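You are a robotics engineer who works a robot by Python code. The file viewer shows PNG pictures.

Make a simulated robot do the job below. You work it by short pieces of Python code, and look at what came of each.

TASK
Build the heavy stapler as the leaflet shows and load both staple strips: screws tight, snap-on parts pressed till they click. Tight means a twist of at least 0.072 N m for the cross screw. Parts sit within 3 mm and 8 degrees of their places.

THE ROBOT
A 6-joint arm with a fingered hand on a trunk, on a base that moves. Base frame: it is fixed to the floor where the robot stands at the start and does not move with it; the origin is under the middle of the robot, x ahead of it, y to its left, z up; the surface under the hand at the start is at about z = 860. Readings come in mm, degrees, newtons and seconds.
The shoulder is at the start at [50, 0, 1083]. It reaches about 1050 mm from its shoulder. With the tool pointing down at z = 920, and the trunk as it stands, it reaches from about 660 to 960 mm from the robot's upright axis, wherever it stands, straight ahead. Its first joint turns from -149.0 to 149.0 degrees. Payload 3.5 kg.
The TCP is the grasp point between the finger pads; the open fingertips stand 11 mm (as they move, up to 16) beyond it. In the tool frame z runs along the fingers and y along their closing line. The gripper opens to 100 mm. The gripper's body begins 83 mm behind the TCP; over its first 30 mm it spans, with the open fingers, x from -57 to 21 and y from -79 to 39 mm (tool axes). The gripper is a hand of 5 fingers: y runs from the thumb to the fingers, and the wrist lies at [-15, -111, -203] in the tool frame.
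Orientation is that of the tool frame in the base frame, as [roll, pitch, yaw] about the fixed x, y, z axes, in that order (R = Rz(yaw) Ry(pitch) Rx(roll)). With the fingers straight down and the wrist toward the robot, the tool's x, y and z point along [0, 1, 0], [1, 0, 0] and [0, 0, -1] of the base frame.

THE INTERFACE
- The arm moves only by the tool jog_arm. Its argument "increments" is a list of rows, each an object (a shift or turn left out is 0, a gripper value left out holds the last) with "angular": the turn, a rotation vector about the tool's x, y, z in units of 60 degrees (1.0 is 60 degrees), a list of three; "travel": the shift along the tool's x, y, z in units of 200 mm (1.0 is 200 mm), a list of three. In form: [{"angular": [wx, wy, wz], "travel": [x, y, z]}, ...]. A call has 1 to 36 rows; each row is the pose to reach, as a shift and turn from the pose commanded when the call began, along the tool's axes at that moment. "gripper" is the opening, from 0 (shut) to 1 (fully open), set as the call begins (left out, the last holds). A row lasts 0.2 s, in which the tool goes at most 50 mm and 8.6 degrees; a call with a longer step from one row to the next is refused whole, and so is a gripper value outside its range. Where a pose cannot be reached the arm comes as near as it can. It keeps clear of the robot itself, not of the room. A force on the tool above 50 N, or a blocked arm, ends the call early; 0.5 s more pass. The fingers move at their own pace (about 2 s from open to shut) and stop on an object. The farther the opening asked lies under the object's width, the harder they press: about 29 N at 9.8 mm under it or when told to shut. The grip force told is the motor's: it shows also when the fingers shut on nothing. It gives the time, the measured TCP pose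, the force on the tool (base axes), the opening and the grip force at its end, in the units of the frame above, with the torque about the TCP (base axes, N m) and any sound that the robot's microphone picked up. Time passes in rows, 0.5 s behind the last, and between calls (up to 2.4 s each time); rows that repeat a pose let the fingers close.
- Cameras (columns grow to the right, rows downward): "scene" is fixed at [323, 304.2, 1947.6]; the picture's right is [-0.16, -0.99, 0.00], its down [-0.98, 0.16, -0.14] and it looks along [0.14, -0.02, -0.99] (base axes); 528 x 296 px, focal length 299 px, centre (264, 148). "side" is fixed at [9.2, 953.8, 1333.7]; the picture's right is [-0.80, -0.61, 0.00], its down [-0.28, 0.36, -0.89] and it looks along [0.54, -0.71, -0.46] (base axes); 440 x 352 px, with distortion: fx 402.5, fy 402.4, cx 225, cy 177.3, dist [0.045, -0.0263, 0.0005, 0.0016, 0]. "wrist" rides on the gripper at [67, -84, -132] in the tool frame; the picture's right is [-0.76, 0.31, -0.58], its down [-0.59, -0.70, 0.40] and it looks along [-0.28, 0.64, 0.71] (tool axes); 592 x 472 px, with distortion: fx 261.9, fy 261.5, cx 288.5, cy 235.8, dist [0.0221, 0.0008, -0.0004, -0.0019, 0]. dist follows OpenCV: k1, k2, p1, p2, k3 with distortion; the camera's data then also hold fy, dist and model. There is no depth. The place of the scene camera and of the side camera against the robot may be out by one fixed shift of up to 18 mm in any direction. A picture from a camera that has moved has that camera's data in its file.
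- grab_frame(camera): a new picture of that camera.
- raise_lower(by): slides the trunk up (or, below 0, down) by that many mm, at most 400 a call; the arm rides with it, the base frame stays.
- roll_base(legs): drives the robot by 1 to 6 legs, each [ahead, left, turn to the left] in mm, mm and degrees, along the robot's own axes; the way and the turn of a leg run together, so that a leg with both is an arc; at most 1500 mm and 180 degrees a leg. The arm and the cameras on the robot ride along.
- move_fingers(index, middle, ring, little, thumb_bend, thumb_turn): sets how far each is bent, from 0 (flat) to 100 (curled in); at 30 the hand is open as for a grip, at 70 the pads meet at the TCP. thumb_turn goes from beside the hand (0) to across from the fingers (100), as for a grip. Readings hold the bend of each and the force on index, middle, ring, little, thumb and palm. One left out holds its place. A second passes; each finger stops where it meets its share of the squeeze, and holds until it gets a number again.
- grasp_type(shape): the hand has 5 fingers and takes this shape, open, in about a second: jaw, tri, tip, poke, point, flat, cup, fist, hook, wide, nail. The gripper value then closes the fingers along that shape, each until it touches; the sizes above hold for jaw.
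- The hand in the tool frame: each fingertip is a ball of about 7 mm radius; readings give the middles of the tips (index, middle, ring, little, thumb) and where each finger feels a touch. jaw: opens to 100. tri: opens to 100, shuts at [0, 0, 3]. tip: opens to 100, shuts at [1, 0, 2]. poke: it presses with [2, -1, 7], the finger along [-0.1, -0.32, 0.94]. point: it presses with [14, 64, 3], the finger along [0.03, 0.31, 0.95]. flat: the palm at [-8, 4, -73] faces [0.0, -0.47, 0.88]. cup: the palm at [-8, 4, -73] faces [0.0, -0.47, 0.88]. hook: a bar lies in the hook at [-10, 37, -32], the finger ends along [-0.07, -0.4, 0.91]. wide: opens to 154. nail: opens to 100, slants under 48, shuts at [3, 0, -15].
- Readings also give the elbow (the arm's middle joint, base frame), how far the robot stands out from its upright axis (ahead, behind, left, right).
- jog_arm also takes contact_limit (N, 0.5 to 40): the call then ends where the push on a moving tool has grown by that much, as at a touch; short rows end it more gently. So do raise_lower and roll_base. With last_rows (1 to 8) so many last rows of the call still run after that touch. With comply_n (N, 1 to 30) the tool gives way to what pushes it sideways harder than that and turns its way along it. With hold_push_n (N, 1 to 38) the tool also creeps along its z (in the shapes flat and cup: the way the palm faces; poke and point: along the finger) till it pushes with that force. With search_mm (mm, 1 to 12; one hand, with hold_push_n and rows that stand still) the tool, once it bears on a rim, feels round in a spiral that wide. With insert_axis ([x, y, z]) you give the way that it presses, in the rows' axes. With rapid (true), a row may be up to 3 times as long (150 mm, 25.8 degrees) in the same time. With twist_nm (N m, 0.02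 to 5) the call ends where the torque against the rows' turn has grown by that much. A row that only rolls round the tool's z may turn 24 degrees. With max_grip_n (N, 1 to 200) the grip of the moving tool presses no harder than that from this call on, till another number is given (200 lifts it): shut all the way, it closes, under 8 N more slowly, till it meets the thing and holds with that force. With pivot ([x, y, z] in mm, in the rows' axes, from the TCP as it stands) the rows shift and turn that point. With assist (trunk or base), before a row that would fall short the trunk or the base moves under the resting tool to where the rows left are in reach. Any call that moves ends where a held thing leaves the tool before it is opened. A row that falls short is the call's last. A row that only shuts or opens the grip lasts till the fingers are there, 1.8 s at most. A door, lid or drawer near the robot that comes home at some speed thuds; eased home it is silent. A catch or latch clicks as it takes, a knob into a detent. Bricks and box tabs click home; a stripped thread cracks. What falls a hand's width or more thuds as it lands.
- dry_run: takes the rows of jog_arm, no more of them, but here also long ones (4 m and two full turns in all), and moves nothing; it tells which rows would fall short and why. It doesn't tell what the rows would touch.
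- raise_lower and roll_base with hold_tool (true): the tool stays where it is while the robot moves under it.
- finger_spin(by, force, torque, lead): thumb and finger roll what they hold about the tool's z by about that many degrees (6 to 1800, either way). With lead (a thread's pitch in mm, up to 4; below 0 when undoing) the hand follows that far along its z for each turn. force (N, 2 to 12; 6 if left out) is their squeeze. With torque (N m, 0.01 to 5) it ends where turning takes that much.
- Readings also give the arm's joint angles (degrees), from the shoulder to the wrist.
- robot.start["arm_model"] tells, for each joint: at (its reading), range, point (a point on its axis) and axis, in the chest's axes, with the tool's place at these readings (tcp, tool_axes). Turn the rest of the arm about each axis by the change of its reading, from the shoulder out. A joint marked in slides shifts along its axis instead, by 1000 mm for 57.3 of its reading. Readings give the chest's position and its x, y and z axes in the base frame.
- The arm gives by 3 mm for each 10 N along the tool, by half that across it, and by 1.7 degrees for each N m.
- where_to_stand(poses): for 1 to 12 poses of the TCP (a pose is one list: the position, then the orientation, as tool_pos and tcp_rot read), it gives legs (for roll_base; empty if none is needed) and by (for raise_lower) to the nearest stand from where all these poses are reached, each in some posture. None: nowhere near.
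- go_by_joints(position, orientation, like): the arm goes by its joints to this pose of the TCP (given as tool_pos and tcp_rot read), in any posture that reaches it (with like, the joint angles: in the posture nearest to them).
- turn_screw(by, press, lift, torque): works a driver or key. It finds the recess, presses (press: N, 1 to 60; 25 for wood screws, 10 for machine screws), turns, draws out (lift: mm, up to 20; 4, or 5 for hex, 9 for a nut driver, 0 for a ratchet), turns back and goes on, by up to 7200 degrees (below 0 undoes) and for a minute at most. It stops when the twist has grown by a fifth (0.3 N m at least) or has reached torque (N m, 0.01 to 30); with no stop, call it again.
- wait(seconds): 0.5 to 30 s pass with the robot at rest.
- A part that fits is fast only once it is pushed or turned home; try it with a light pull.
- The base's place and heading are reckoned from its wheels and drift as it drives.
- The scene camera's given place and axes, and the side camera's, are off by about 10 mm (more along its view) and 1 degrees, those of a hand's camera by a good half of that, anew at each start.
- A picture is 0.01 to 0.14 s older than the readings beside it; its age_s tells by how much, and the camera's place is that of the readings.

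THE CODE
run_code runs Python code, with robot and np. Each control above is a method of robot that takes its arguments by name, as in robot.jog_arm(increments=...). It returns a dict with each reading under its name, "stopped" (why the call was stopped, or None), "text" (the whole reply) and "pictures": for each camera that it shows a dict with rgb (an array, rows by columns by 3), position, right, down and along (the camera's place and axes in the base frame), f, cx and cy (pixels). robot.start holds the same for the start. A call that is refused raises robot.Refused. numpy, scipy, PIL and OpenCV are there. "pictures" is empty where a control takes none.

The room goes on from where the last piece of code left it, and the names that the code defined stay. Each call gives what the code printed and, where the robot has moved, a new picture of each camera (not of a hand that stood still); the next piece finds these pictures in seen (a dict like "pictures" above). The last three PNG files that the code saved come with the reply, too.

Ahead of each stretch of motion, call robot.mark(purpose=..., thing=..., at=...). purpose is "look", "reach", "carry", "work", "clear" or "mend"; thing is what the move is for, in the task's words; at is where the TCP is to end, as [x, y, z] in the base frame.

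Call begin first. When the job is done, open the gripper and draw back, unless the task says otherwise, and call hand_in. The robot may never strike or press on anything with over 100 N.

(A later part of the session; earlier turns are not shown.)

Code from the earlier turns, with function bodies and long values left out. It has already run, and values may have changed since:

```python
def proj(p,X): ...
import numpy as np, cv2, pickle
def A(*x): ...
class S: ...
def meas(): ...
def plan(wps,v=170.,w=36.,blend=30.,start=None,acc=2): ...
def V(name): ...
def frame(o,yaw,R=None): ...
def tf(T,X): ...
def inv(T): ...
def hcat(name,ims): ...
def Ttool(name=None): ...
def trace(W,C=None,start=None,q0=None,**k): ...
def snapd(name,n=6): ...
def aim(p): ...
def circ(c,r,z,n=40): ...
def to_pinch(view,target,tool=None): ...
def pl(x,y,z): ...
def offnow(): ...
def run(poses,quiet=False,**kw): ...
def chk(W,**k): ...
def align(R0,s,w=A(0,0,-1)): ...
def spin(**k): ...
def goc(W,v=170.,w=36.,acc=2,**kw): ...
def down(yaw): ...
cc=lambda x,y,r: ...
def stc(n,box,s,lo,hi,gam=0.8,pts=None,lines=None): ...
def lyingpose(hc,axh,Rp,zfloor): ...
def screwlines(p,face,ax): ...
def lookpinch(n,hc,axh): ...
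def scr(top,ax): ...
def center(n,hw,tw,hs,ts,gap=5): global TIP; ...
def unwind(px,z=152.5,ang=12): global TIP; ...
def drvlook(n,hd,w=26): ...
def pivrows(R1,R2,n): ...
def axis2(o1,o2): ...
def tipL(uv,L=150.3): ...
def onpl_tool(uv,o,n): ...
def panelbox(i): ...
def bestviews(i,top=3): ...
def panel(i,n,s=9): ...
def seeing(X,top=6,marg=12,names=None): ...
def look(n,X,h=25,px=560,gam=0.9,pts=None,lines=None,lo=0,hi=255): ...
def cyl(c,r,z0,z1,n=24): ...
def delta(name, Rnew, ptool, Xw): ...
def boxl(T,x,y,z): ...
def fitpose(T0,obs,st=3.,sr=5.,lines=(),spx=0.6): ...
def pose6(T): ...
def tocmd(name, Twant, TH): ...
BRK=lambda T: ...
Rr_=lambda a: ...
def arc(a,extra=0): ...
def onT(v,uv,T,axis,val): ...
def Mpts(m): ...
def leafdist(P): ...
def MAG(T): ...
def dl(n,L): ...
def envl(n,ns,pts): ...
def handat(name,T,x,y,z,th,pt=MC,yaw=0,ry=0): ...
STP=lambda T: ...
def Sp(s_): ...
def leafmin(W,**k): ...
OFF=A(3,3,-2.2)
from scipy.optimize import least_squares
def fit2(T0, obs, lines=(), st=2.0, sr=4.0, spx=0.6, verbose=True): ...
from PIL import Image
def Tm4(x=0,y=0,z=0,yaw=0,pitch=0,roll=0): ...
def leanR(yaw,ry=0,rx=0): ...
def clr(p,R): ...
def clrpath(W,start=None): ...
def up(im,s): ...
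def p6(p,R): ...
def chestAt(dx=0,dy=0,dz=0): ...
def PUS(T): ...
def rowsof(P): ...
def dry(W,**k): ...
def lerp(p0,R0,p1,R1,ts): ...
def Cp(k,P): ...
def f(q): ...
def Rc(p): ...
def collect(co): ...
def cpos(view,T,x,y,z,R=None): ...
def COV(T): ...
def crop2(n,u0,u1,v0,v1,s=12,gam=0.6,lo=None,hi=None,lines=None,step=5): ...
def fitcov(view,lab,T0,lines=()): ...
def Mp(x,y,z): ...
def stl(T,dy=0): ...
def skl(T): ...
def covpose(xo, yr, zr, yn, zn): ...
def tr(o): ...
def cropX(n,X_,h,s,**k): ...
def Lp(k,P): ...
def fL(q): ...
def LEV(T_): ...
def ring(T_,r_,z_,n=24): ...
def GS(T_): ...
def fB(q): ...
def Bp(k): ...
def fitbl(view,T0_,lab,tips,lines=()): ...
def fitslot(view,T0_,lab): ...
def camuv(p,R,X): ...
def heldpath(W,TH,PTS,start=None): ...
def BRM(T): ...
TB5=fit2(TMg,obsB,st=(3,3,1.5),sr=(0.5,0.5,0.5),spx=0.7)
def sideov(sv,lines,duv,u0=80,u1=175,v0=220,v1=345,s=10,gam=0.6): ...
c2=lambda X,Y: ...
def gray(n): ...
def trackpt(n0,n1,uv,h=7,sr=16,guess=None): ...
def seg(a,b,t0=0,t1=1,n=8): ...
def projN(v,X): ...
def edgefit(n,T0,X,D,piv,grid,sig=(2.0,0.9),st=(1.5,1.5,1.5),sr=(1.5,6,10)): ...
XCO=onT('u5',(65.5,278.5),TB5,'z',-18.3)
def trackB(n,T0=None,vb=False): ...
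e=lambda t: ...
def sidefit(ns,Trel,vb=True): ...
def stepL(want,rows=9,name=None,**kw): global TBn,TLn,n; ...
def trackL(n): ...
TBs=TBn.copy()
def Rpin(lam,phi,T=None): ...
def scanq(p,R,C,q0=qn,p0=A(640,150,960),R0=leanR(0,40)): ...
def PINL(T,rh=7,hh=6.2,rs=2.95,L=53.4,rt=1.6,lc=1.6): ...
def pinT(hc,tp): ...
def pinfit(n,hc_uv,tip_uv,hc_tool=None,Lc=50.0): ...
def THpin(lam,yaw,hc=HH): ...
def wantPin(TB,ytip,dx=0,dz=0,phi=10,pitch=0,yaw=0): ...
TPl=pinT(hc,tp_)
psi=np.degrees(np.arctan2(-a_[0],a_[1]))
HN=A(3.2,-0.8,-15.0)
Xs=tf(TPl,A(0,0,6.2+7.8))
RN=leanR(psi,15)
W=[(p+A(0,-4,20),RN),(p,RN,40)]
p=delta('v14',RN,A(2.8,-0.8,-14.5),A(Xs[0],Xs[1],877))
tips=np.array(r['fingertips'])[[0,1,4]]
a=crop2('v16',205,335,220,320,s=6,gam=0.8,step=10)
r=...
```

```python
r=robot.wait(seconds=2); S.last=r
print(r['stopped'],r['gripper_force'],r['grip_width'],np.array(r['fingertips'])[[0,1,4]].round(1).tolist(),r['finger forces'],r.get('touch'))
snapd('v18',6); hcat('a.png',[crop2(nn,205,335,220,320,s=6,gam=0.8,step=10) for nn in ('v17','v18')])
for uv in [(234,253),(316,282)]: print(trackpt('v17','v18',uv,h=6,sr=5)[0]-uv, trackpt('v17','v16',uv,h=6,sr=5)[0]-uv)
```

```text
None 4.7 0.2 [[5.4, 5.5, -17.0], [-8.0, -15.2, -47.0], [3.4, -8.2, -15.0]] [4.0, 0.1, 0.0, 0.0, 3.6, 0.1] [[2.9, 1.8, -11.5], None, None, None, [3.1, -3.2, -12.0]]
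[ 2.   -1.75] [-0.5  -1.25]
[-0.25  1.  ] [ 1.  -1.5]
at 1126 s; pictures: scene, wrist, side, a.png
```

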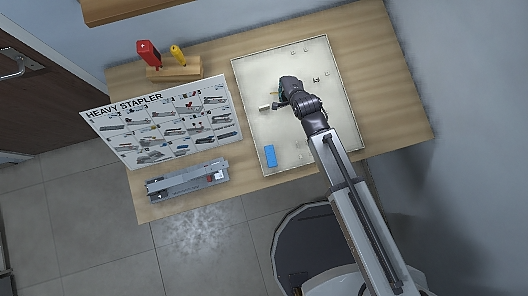

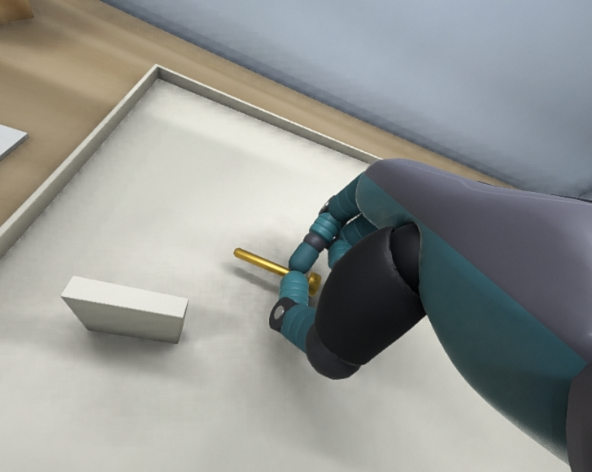

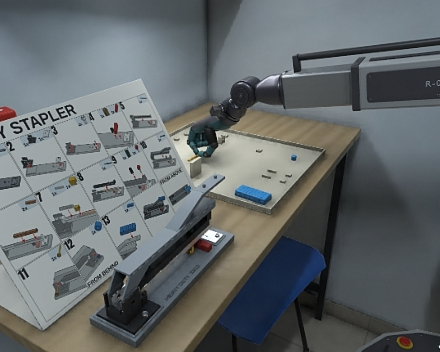

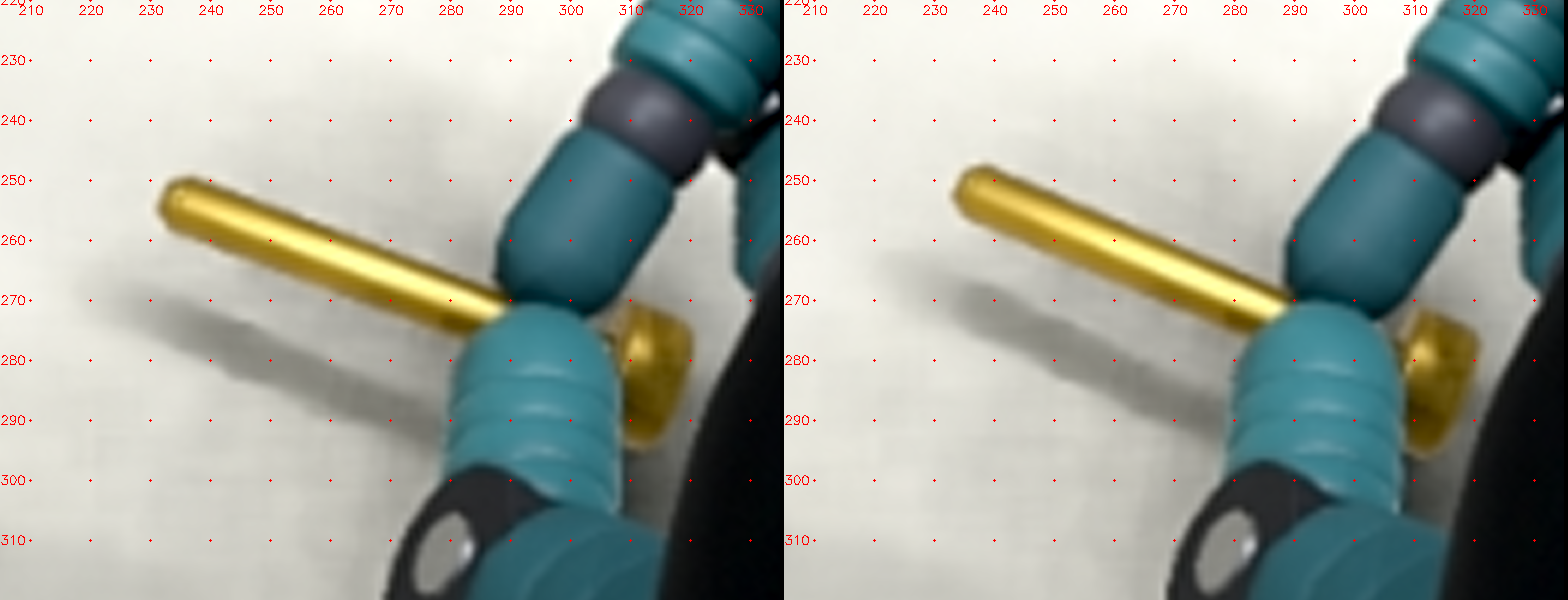

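```python
def goldmask(n):
    f=S.views[n]['f32'].astype(np.float32); return (f[...,0]-f[...,2])/(f[...,0]+f[...,2]+20)
Image.fromarray(crop2('v18',225,330,238,305,s=14,gam=0.8,step=10)).save('a.png')
Image.fromarray(crop2('v16',225,330,238,305,s=14,gam=0.8,step=10)).save('b.png')
Image.fromarray(crop2('v14',225,330,238,305,s=14,gam=0.8,step=10)).save('c.png')
```

```text
at 1126 s; pictures: a.png, b.png, c.png
```

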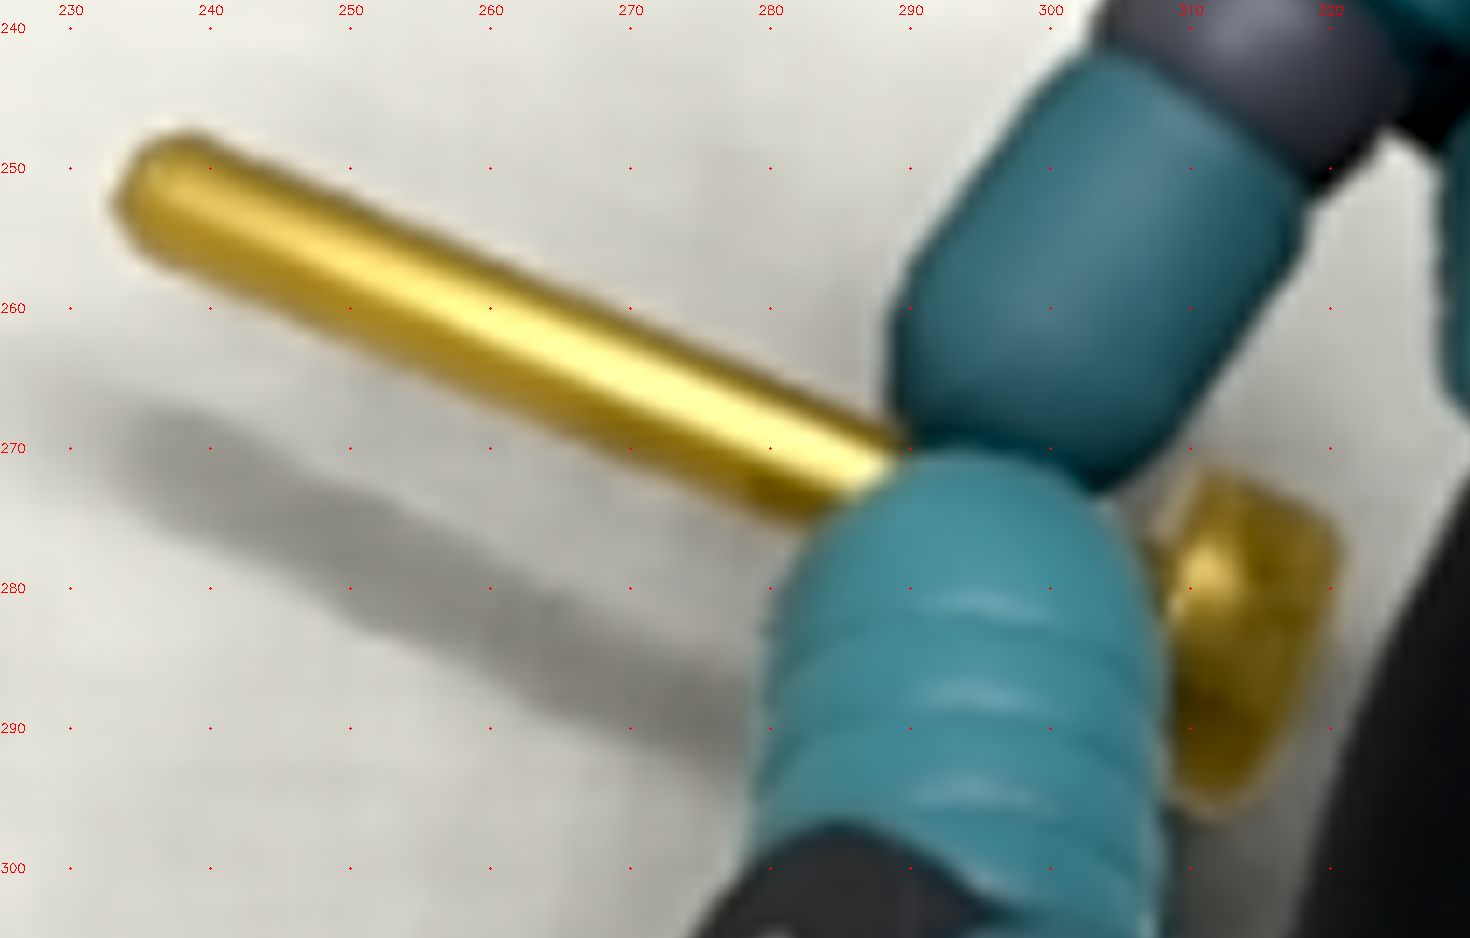

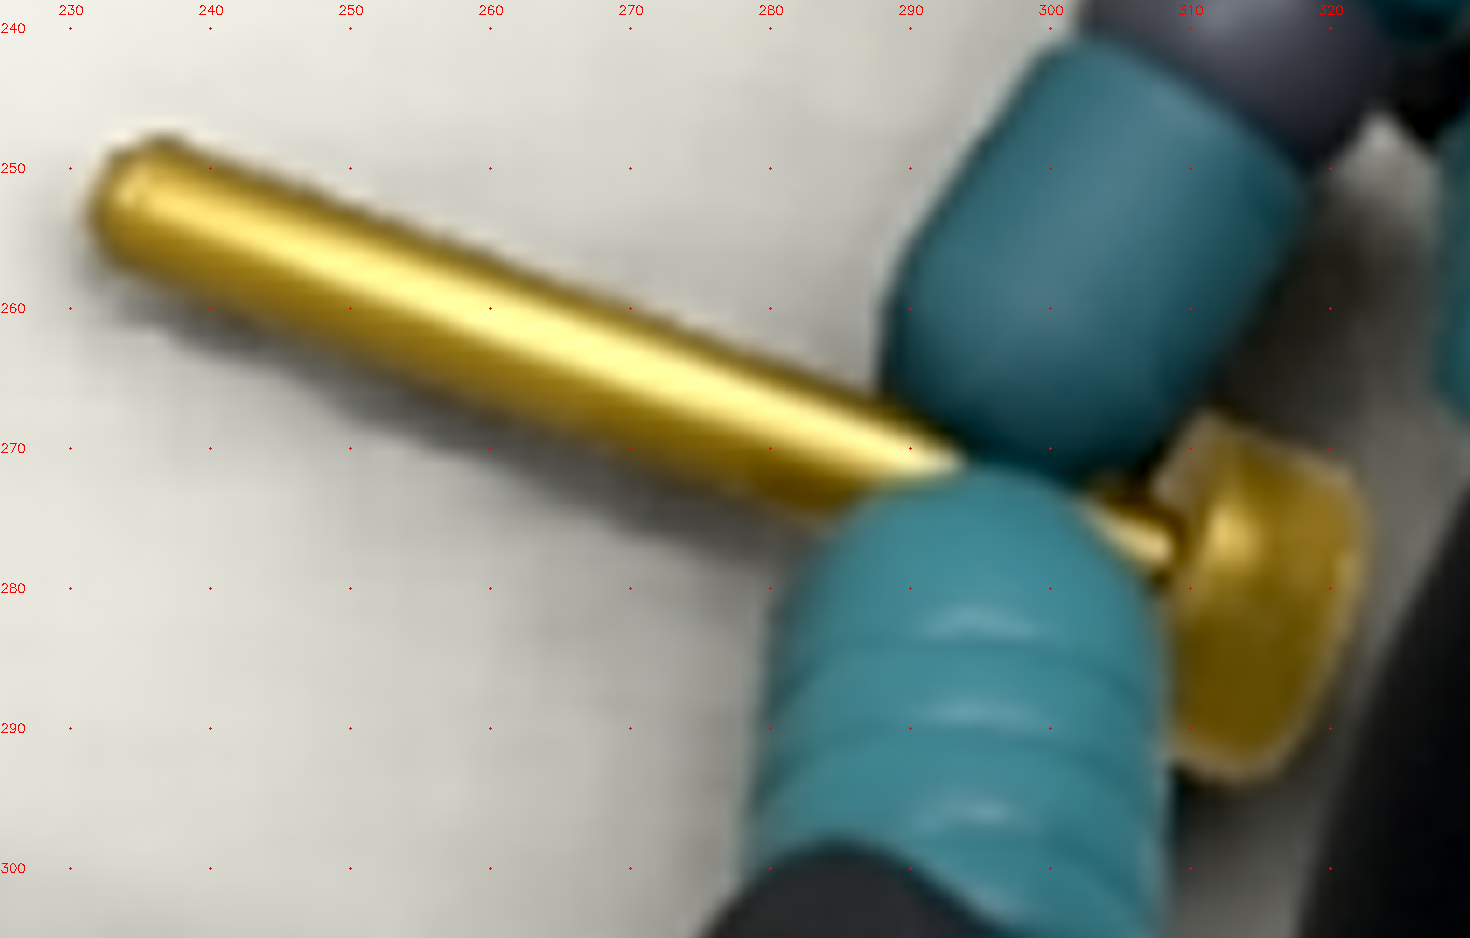

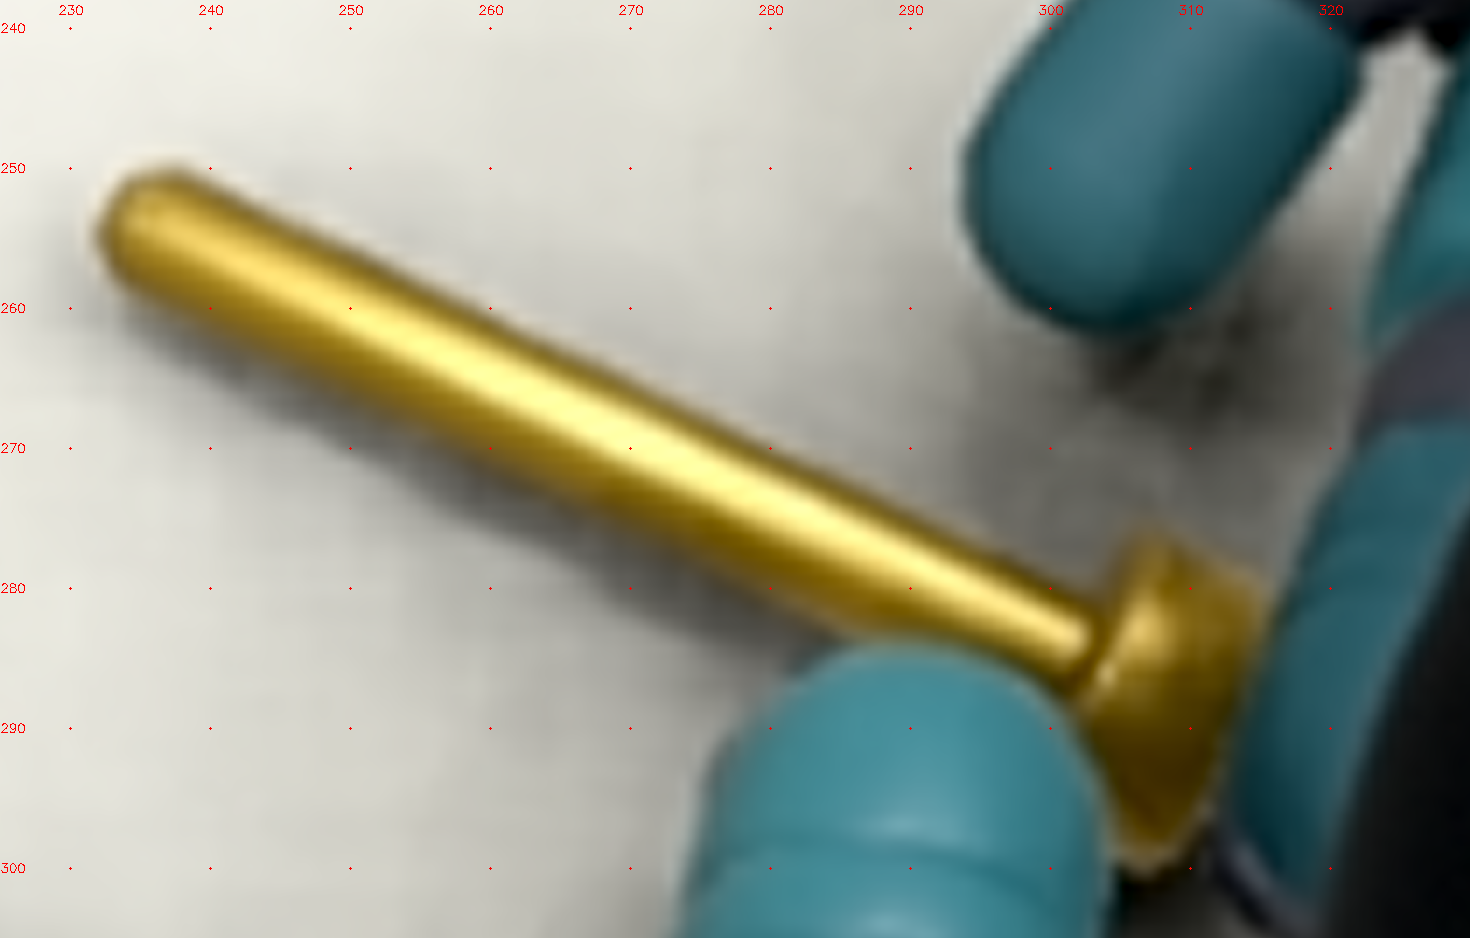

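```python
def pinsolve(n,tip_uv,hc_uv,gy=-0.9,gz=-11.7,sy=0.4,sz=1.2,Lc=50.2,vb=True):
    v=V(n); T=Ttool(n)
    def parts(q):
        a=A(np.cos(np.radians(q[3]))*np.cos(np.radians(q[4])),np.sin(np.radians(q[4])),np.sin(np.radians(q[3]))*np.cos(np.radians(q[4]))); return q[:3],a
    def f(q):
        h,a=parts(q); g=h+a*(3-h[0])/a[0]
        return np.r_[(proj(v,tf(T,h))-hc_uv)/0.3,(proj(v,tf(T,h+Lc*a))-tip_uv)/0.3,(g[1]-gy)/sy,(g[2]-gz)/sz]
    s=least_squares(f,[-7,0,-15,20,0]); h,a=parts(s.x); sd=np.sqrt(np.diag(np.linalg.inv(s.jac.T@s.jac)))
    if vb: print(n,'q',s.x.round(1),'sd',sd.round(1),'tip',(h+Lc*a).round(1),'grip',(h+a*(3-h[0])/a[0]).round(1),'res',s.fun.round(1))
    return THpin(s.x[3],s.x[4],h)
pinsolve('v16',(232,251.7),(313.8,281),gz=-14.3)
T14=inv(Ttool('v14'))@TPl; print(tf(T14,A(0,0,3.1)),tf(T14,A(0,0,53.3)))
g=tf(T14,A(0,0,14)); pinsolve('v14',(232.6,253.7),(307.3,288),gy=g[1],gz=g[2])
THP=pinsolve('v18',(233.8,251.2),(312.3,283.8))
Tw=wantPin(TBs,-29.5,phi=5)@inv(THP); p4,R4=Tw[:3,3]-A(4,3.5,-2),Tw[:3,:3]; print(p4)
W=[(S.cp+A(-15,0,35),None,90),(A(570,235,985),leanR(-12,15)),(A(432,410,1026),leanR(-28,12)),(A(335,565,1002),leanR(-56,18)),(p4+A(-5,-10,45),R4),(p4,R4,60)]
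t_=dry(W); print(t_[:50],clrpath(W)); Q=trace(W)
PP=np.array([tf(THP,A(0,0,z)) for z in (0,25,53)]+[(0,30,-7),(0,-35,-7)])
print([(tf(inv(TBs),tf(frame(p+OFF,0,R),PP))[[0,2,3]].round().astype(int).tolist()) for p,R in plan(W)[9:]])
```

```text
v16 q [ -7.5   0.2 -18.   19.2  -6.2] sd [ 121815.4  146409.3  191702.1 1139347.6  717124.1] tip [39.6 -5.2 -1.6] grip [  3.   -1.  -14.4] res [-0.2 -0.2  0.2  0.1 -0.3 -0.1]
[-10.44  -0.2   -8.52] [36.76 -0.08  8.57]
v14 q [-10.1  -0.4  -9.2  20.5   0.5] sd [1.  1.  1.4 5.  3.1] tip [36.9  0.1  8.4] grip [ 3.  -0.3 -4.3] res [ 0.  -0.1  0.  -0.  -0.2  0.4]
v18 q [ -8.2  -0.8 -16.3  22.9  -0.5] sd [0.7 0.7 1.  3.2 2. ] tip [38.  -1.2  3.3] grip [  3.   -0.9 -11.6] res [ 0.  -0.   0.  -0.  -0.1  0.1]
[308.89 673.19 897.98]
every row is in reach
fingertips at the last pose, {'dmin': np.int64(514), 'dmax': np.int64(785), 'wrist': np.int64(234), 'cam': np.int64(130), 'hand': np.int64(77), 'icam': 0, 'n': 28}
n 28 min [ -70.7   79.8    0.     1.9  -40.4 -106.    23.8] max [-11.2  93.8   0.   17.4   0.2 -40.2 160.1] end [ -70.6   83.2    0.    17.4  -32.1 -103.9  160.1] bad []
[[[384, 68, 122], [337, 92, 114], [386, 101, 115]], [[355, 51, 128], [310, 77, 119], [360, 84, 121]], [[327, 34, 134], [283, 62, 125], [333, 67, 127]], [[298, 17, 139], [256, 47, 129], [306, 50, 131]], [[269, 2, 139], [228, 34, 130], [278, 34, 131]], [[239, -13, 135], [201, 23, 126], [250, 18, 128]], [[208, -27, 130], [173, 12, 123], [222, 3, 123]], [[177, -42, 126], [146, 0, 119], [194, -13, 119]], [[147, -56, 121], [119, -11, 115], [166, -29, 114]], [[117, -68, 113], [94, -20, 109], [139, -42, 107]], [[89, -76, 101], [71, -26, 98], [113, -52, 94]], [[62, -81, 86], [50, -29, 84], [89, -60, 79]], [[35, -86, 71], [29, -33, 70], [64, -68, 63]], [[16, -88, 56], [14,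 -35, 56], [46, -73, 49]], [[6, -89, 44], [6, -36, 44], [37, -75, 36]], [[4, -87, 33], [4, -34, 33], [35, -73, 25]], [[2, -85, 22], [2, -32, 22], [32, -71, 14]], [[0, -84, 14], [0, -31, 14], [31, -70, 6]], [[0, -84, 11], [0, -31, 11], [30, -70, 3]]]
at 1126 s; pictures: scene, wrist, side
```

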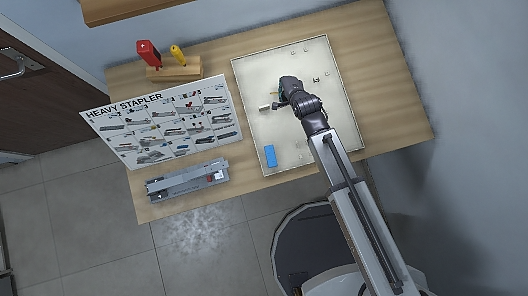

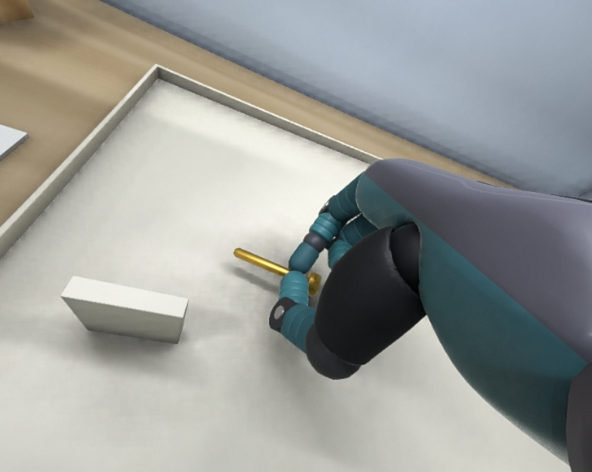

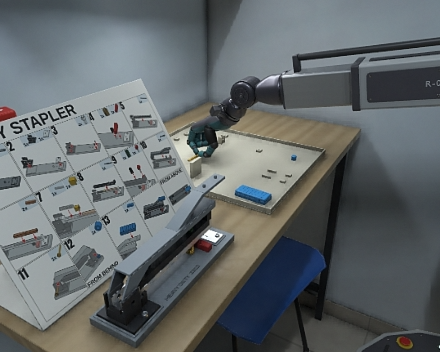

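```python
W=[(S.cp+A(-15,0,30),None,80),(A(570,235,975),leanR(-12,15)),(A(438,410,1016),leanR(-28,12)),(A(345,565,990),leanR(-56,18)),(p4+A(0,-10,40),R4),(p4,R4,55)]
t_=dry(W); print(t_[:50])
print([(tf(inv(TBs),tf(frame(p+OFF,0,R),PP))[[2,3]].round().astype(int).tolist()) for p,R in plan(W)[11:]])
if t_.startswith('every'):
    robot.mark(purpose='carry',thing='hinge pin',at=(p4+OFF).round().tolist())
    r=goc(W,v=140,w=32,acc=3)
    print(np.array(r['fingertips'])[[0,4]].round(1).tolist(),r['finger forces'],r.get('touch'))
    snapd('w1',10)
    Image.fromarray(crop2('w1',160,330,190,330,s=8,gam=0.6,step=10,lines=PINL(Ttool('w1')@THP)+BRM(TBs))).save('a.png')
```

```text
every row is in reach
fingertips at the last pose,
[[[271, 60, 117], [320, 64, 119]], [[242, 46, 120], [292, 48, 122]], [[214, 35, 118], [264, 32, 119]], [[186, 24, 114], [235, 17, 114]], [[158, 13, 109], [206, 2, 110]], [[130, 2, 105], [177, -14, 105]], [[103, -8, 100], [149, -29, 98]], [[79, -16, 91], [122, -41, 88]], [[57, -20, 79], [97, -50, 74]], [[35, -25, 66], [71, -60, 60]], [[17, -30, 54], [50, -67, 46]], [[8, -32, 42], [38, -71, 34]], [[5, -32, 32], [35, -71, 24]], [[2, -31, 21], [33, -70, 13]], [[0, -31, 14], [31, -70, 5]], [[0, -31, 11], [30, -70, 3]]]
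t 1133.4 pos [311.3, 676.5, 896.9] rot [-174.0, -22.9, 5.1] F [0.7, -0.4, 0.5] T [0.01, 0.0, 0.02] w 0.2 gf 3.1 stop None
    touch: [[1.4, 1.4, -11.2], -, -, -, [2.0, -2.0, -11.3]] | joints allow a turn about the tool's z of: [10.0, -140.0] | stops so far: 1, the hardest at 53 N
    meas-cmd [ 2.41  3.31 -1.08] [ 0.3  -0.04  0.15] q [-70.3, 83.0, 0.0, 17.5, -32.1, -103.3, 160.0] chest z 1183.6
[[4.6, 5.9, -15.8], [3.4, -8.2, -15.0]] [2.4, 0.0, 0.0, 0.1, 2.1, 0.1] [[1.4, 1.4, -11.2], None, None, None, [2.0, -2.0, -11.3]]
at 1133 s; pictures: scene, wrist, side, a.png
```

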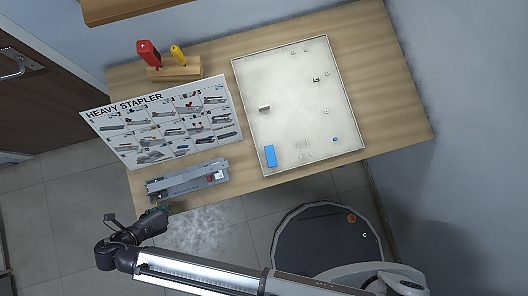

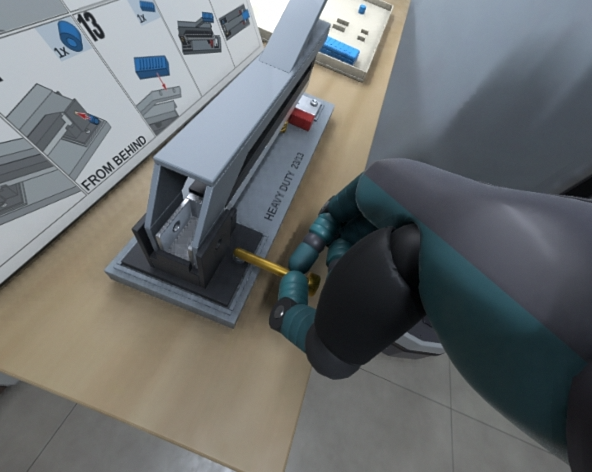

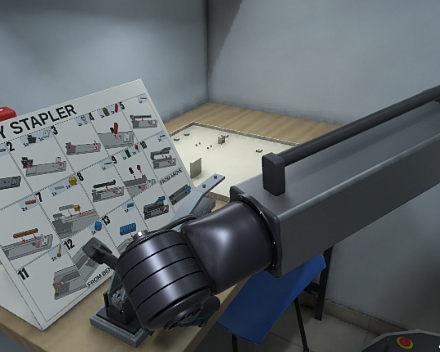

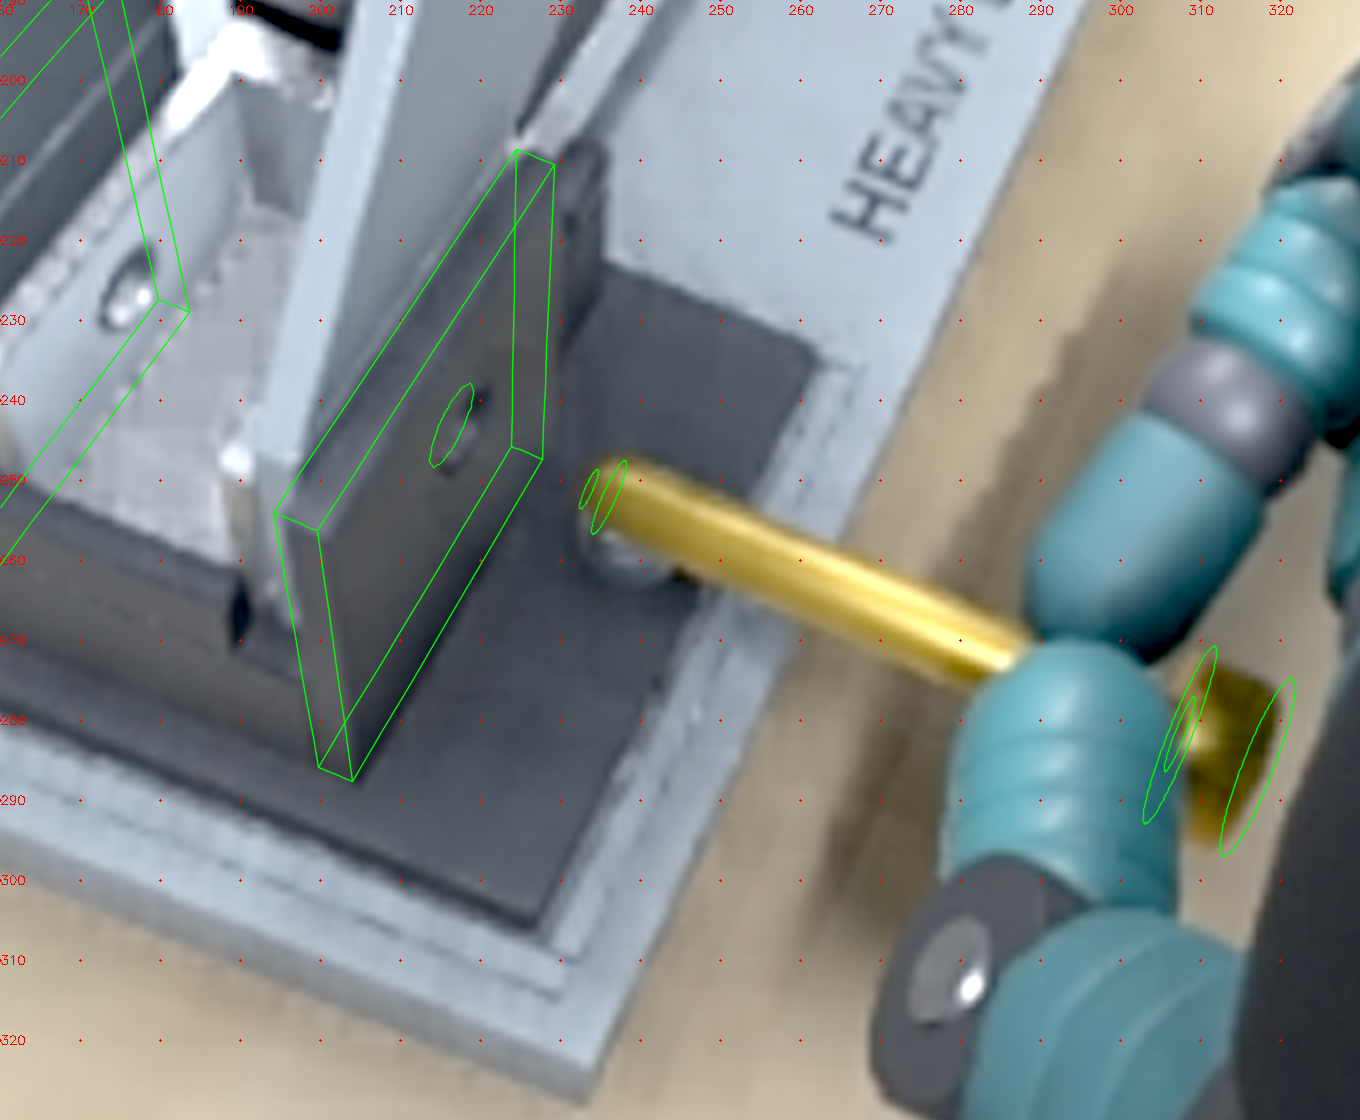

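```python
Image.fromarray(crop2('w1',125,270,185,315,s=10,gam=0.5,step=10,hi=140)).save('a.png')
Image.fromarray(crop2('w1',125,235,150,275,s=11,gam=0.9,step=10)).save('b.png')
```

```text
at 1133 s; pictures: a.png, b.png
```

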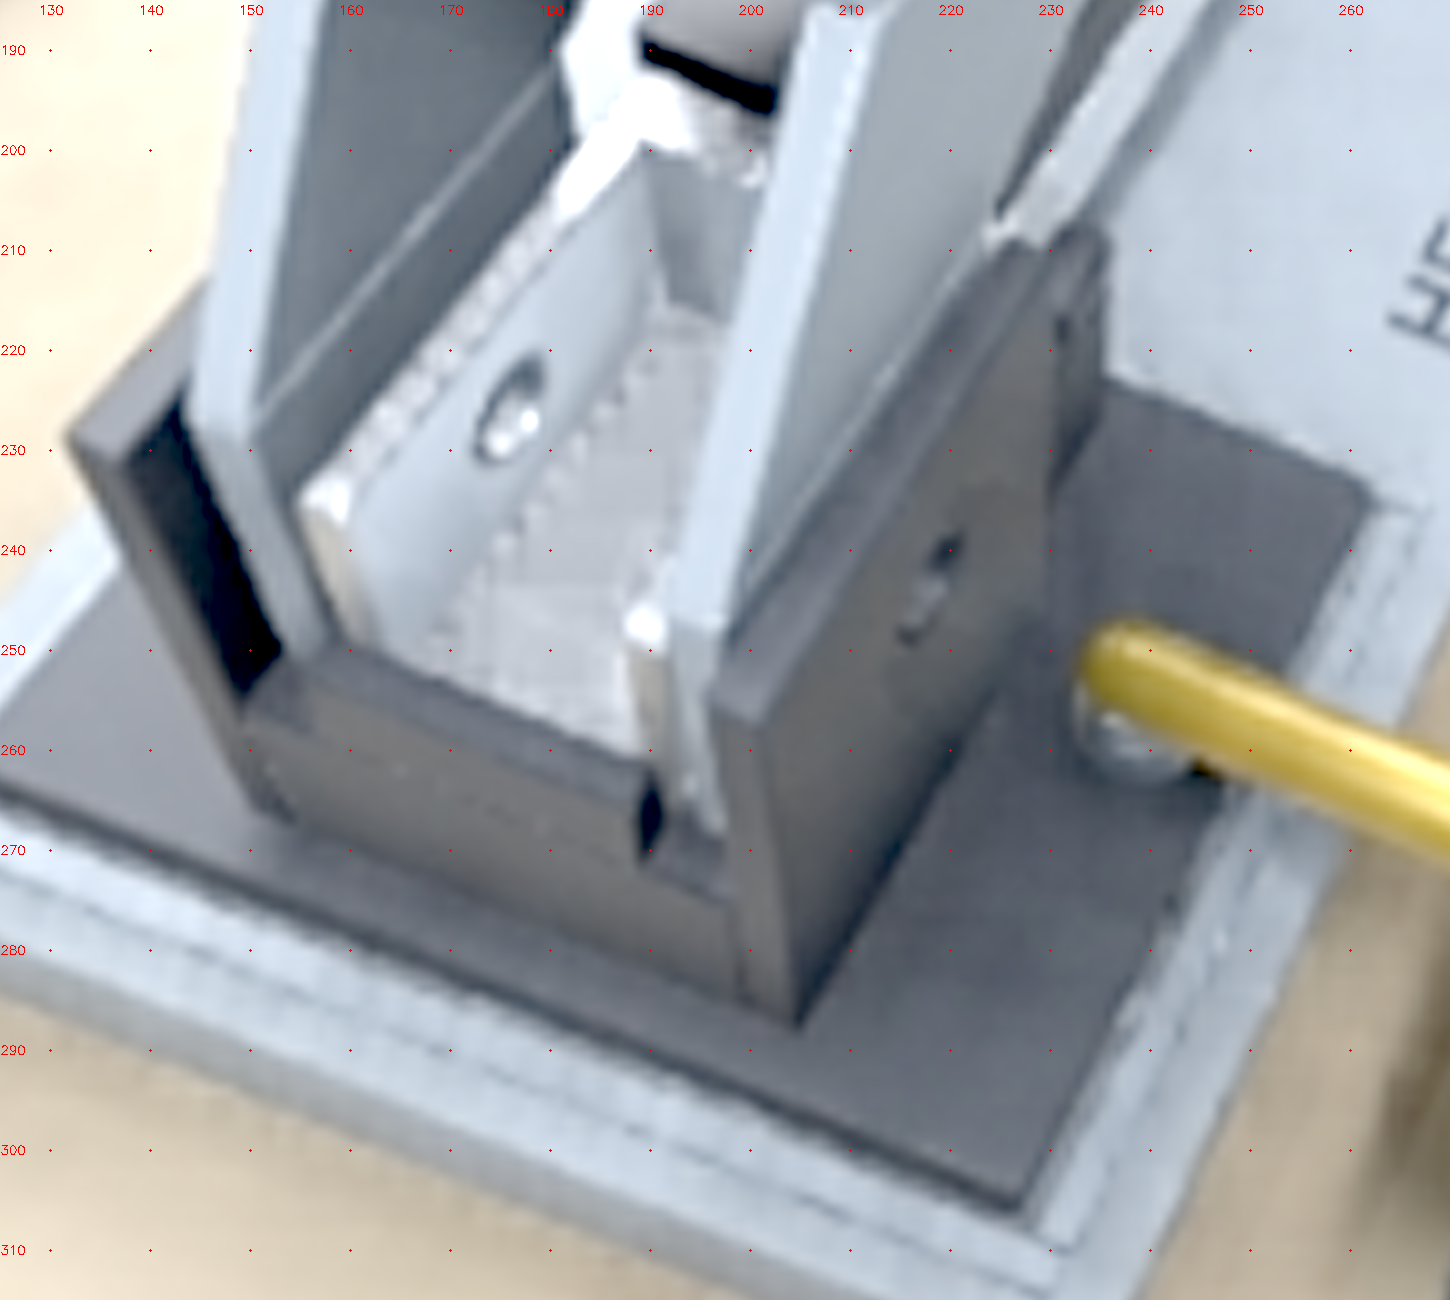

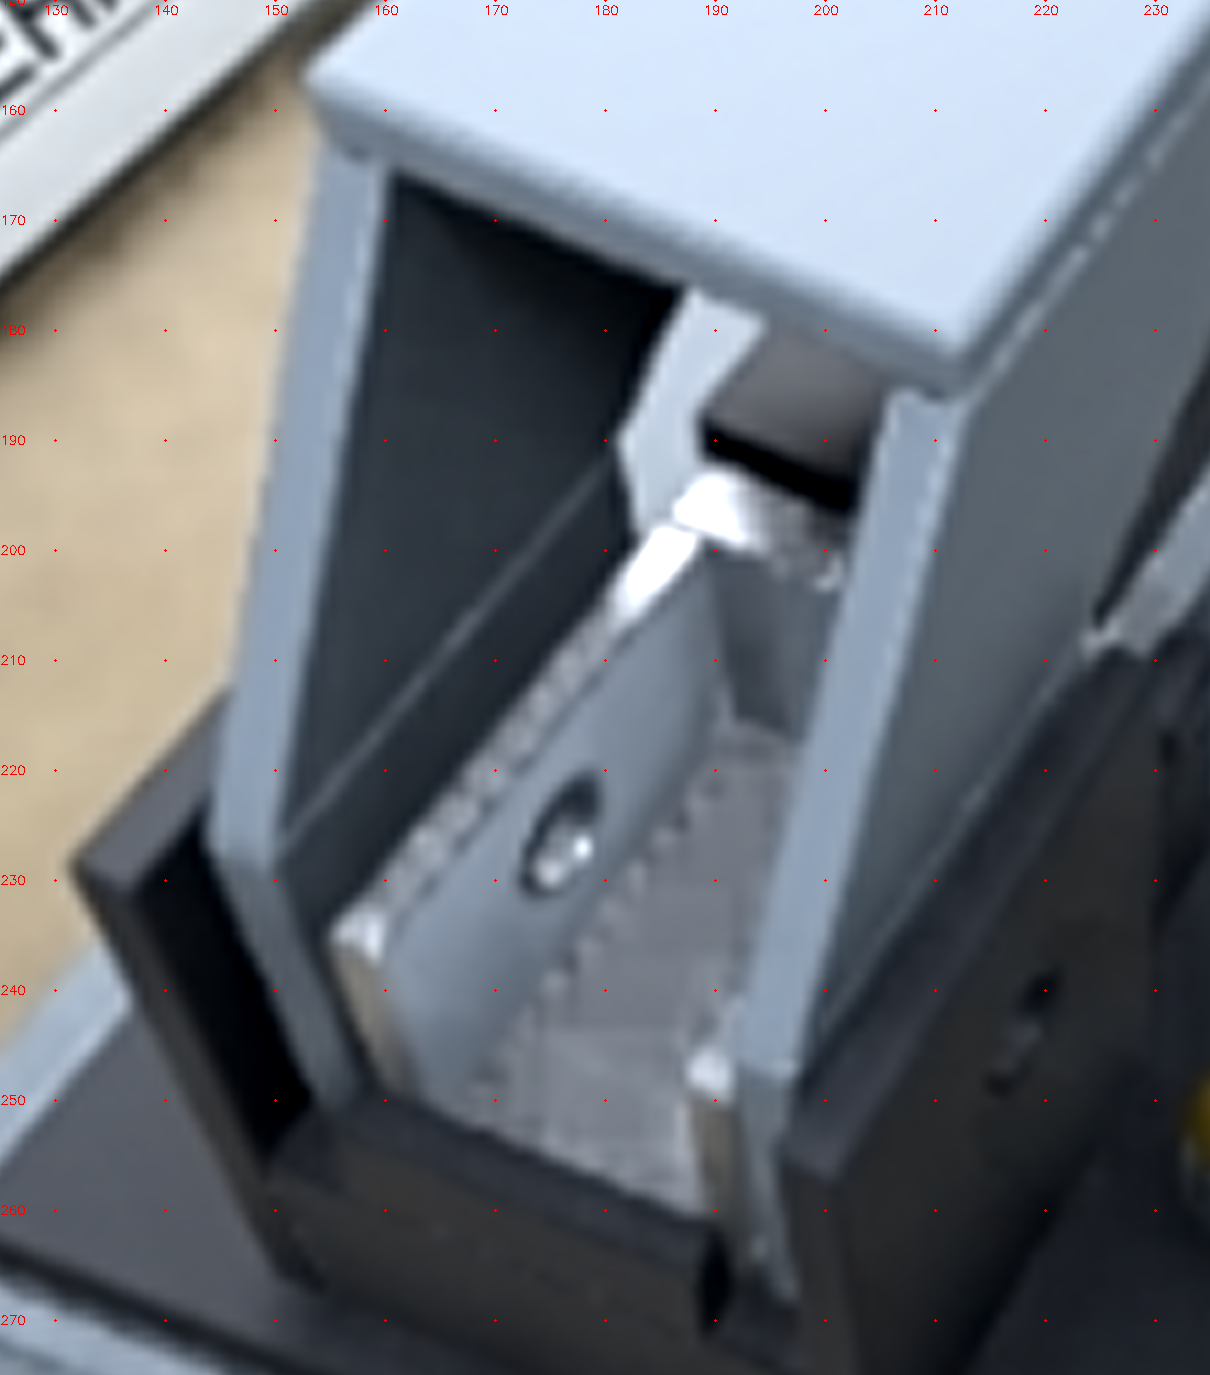

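```python
n='w1'
obW=[(n,(-17.5,-18.7,25.3),(201.3,257.3)),(n,(-17.5,-15.7,25.3),(195.8,255)),(n,(-17.5,-18.7,-18.3),(204.7,287.8)),(n,(16,-18.7,25.3),(231,211)),(n,(16,-15.7,25.3),(226,208.7)),
(n,(-17.5,18.7,25.3),(131.2,228.5)),(n,(-17.5,15.7,25.3),(137,231.3)),(n,(-17.5,18.7,-18.3),(150.3,265.7)),(n,XCO,(262.3,233.7))]
TBw=fit2(TBs,obW,st=(3,3,2),sr=(0.4,0.4,0.5),spx=0.5)
print('hole on face',onT(n,(218,244),TBw,'y',-18.7),' at x=-0.65:',onT(n,(218,244),TBw,'x',-0.65))
print('lug hole',onT(n,(176,226.2),TBw,'z',11),onT(n,(176,226.2),TBw,'y',7.9))
print('lug top rear',[onT(n,uv,TBw,'z',19.9) for uv in [(155,235.3),(159.5,237.3),(187.3,248.3),(191.7,250)]])
print('lever D',[onT(n,uv,TBw,'z',25.2) for uv in [(144,227.5),(150,229.3),(191.8,246.3),(197.3,248)]])
# triangulate hole with the earlier view
def rayM(n,uv,T): a=onT(n,uv,T,'z',0); b=tf(inv(T),V(n)['position']); return b,(a-b)/np.linalg.norm(a-b)
def tri2(rs):
    M=sum(np.eye(3)-np.outer(d,d) for o,d in rs); return np.linalg.solve(M,sum((np.eye(3)-np.outer(d,d))@o for o,d in rs))
print('hole',tri2([rayM('w1',(218,244),TBw),rayM('u5',(35.7,205.2),TB5)]))
THP1=pinsolve('w1',(233.6,251.3),(312,284),gz=-11.4)
rel=inv(TBw)@Ttool('w1')@THP1; print('tip',tf(rel,A(0,0,53.3)),'dir',rel[:3,2],'ray',rayM(n,(233.6,251.3),TBw))
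```

```text
dq [-0.92 -1.07  1.88  0.55 -0.16  0.25] sd [0.24 0.21 0.47 0.23 0.22 0.22] res [-0.3 -0.  -0.3  0.   0.   0.6 -0.4 -0.3 -0.2 -0.   0.5  0.1  0.3 -0.4  0.   0.2  0.3 -0.1]
hole on face [  0.48 -18.7   10.81]  at x=-0.65: [ -0.65 -19.28  13.02]
lug hole [ 0.58  7.96 11.  ] [ 0.52  7.9  11.12]
lug top rear [array([-13.67,   9.88,  19.9 ]), array([-13.75,   7.29,  19.9 ]), array([-13.48,  -8.33,  19.9 ]), array([-13.41, -10.8 ,  19.9 ])]
lever D [array([-14.35,  14.28,  25.2 ]), array([-14.01,  11.25,  25.2 ]), array([-13.84, -11.58,  25.2 ]), array([-13.54, -14.45,  25.2 ])]
hole [  0.22 -18.85  11.32]
w1 q [ -8.3  -0.8 -15.9  22.5  -0.6] sd [0.7 0.7 1.  3.5 2.2] tip [38.1 -1.4  3.3] grip [  3.   -0.9 -11.2] res [ 0.  -0.   0.  -0.  -0.1  0.1]
tip [  0.19 -28.8   10.45] dir [-0.  1.  0.] ray (array([-70.62, -55.46, 149.8 ]), array([ 0.45,  0.17, -0.88]))
at 1133 s; pictures: none, as the robot has not moved
```

```python
print('rel dir',rel[:3,2].round(3).tolist(),np.degrees(np.arcsin(rel[[0,2],2])))
WF=[((-17.5,18.7,25.3),(131.2,228.5),6),((-17.5,-18.7,-18.3),(204.7,287.8),6),((0.55,7.95,11.05),(176,226.2),7),(XCO,(262.3,233.7),5),((-17.5,-15.7,25.3),(195.8,255),6)]
def trackW(n,T0=None,vb=True):
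    T0=TBw if T0 is None else T0; ob=[]
    for X,uv,h in WF:
        b=proj(V('w1'),tf(TBw,A(*X))); g=proj(V(n),tf(T0,A(*X)))
        q,m=trackpt('w1',n,b,h=h,sr=5,guess=g)
        if vb: print((q-g).round(1),round(m,2),end=' | ')
        if m>0.85: ob.append((n,X,q))
    T=fit2(T0,ob,st=(1.5,1.5,1.0),sr=(0.25,0.25,0.25),spx=0.4,verbose=False); print(len(ob),pose6(inv(T0)@T)); return T
def showPin(n,TH,TB,f='a.png'):
    Image.fromarray(crop2(n,185,330,215,310,s=10,gam=0.55,step=10,lines=PINL(Ttool(n)@TH)[-2:]+PINL(Ttool(n)@TH)[:1]+[tf(TB,np.array([(0.4+3.5*np.cos(a_),-18.7,11+3.5*np.sin(a_)) for a_ in np.linspace(0,2*np.pi,17)]))])).save(f)
d=TBw[:3,:3]@(A(0.4,-20,11.0)-tf(rel,A(0,0,53.3)))
robot.mark(purpose='carry',thing='hinge pin',at=(S.cp+OFF+d).round().tolist())
r=run(lerp(S.cp,S.cR,S.cp+d,S.cR,[e(t) for t in np.linspace(0,1,7)[1:]]))
print(r['finger forces'],r.get('touch'))
snapd('w2',10); TBw2=trackW('w2')
print(trackpt('w1','w2',(240,253),h=4,sr=4),trackpt('w1','w2',(314,283),h=6,sr=4))
rel=inv(TBw2)@Ttool('w2')@THP1; print('tip',tf(rel,A(0,0,53.3)),np.degrees(np.arcsin(rel[[0,2],2])))
showPin('w2',THP1,TBw2)
```

```text
rel dir [-0.001, 1.0, 0.0] [-0.08  0.  ]
t 1135.0 pos [320.5, 677.1, 896.4] rot [-174.0, -22.9, 5.1] F [0.4, 0.0, 0.4] T [0.0, 0.01, 0.03] w 0.2 gf 3.0 stop None
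    touch: [[1.7, 1.9, -10.9], -, -, -, [2.4, -3.0, -11.1]] | joints allow a turn about the tool's z of: [10.0, -140.0] | stops so far: 1, the hardest at 53 N
    meas-cmd [ 2.87  2.9  -2.23] [ 0.3  -0.04  0.15] q [-69.8, 83.1, 0.0, 17.8, -32.3, -103.1, 159.5] chest z 1183.6
[2.4, 0.2, 0.0, 0.0, 2.1, 0.0] [[1.7, 1.9, -10.9], None, None, None, [2.4, -3.0, -11.1]]
[0.2 0.5] 0.99 | [-0.2  0. ] 0.94 | [-0.2  0.8] 0.81 | [-0.5  0.8] 0.99 | [-0.8  0. ] 0.96 | 4 [ 0.21  0.34 -1.05 -0.08  0.08 -0.09]
(array([239.75, 253.  ]), 0.9819465279579163) (array([314.  , 283.25]), 0.974999189376831)
tip [  0.29 -20.16  10.98] [-0.11  0.07]
at 1135 s; pictures: scene, wrist, side, a.png
```

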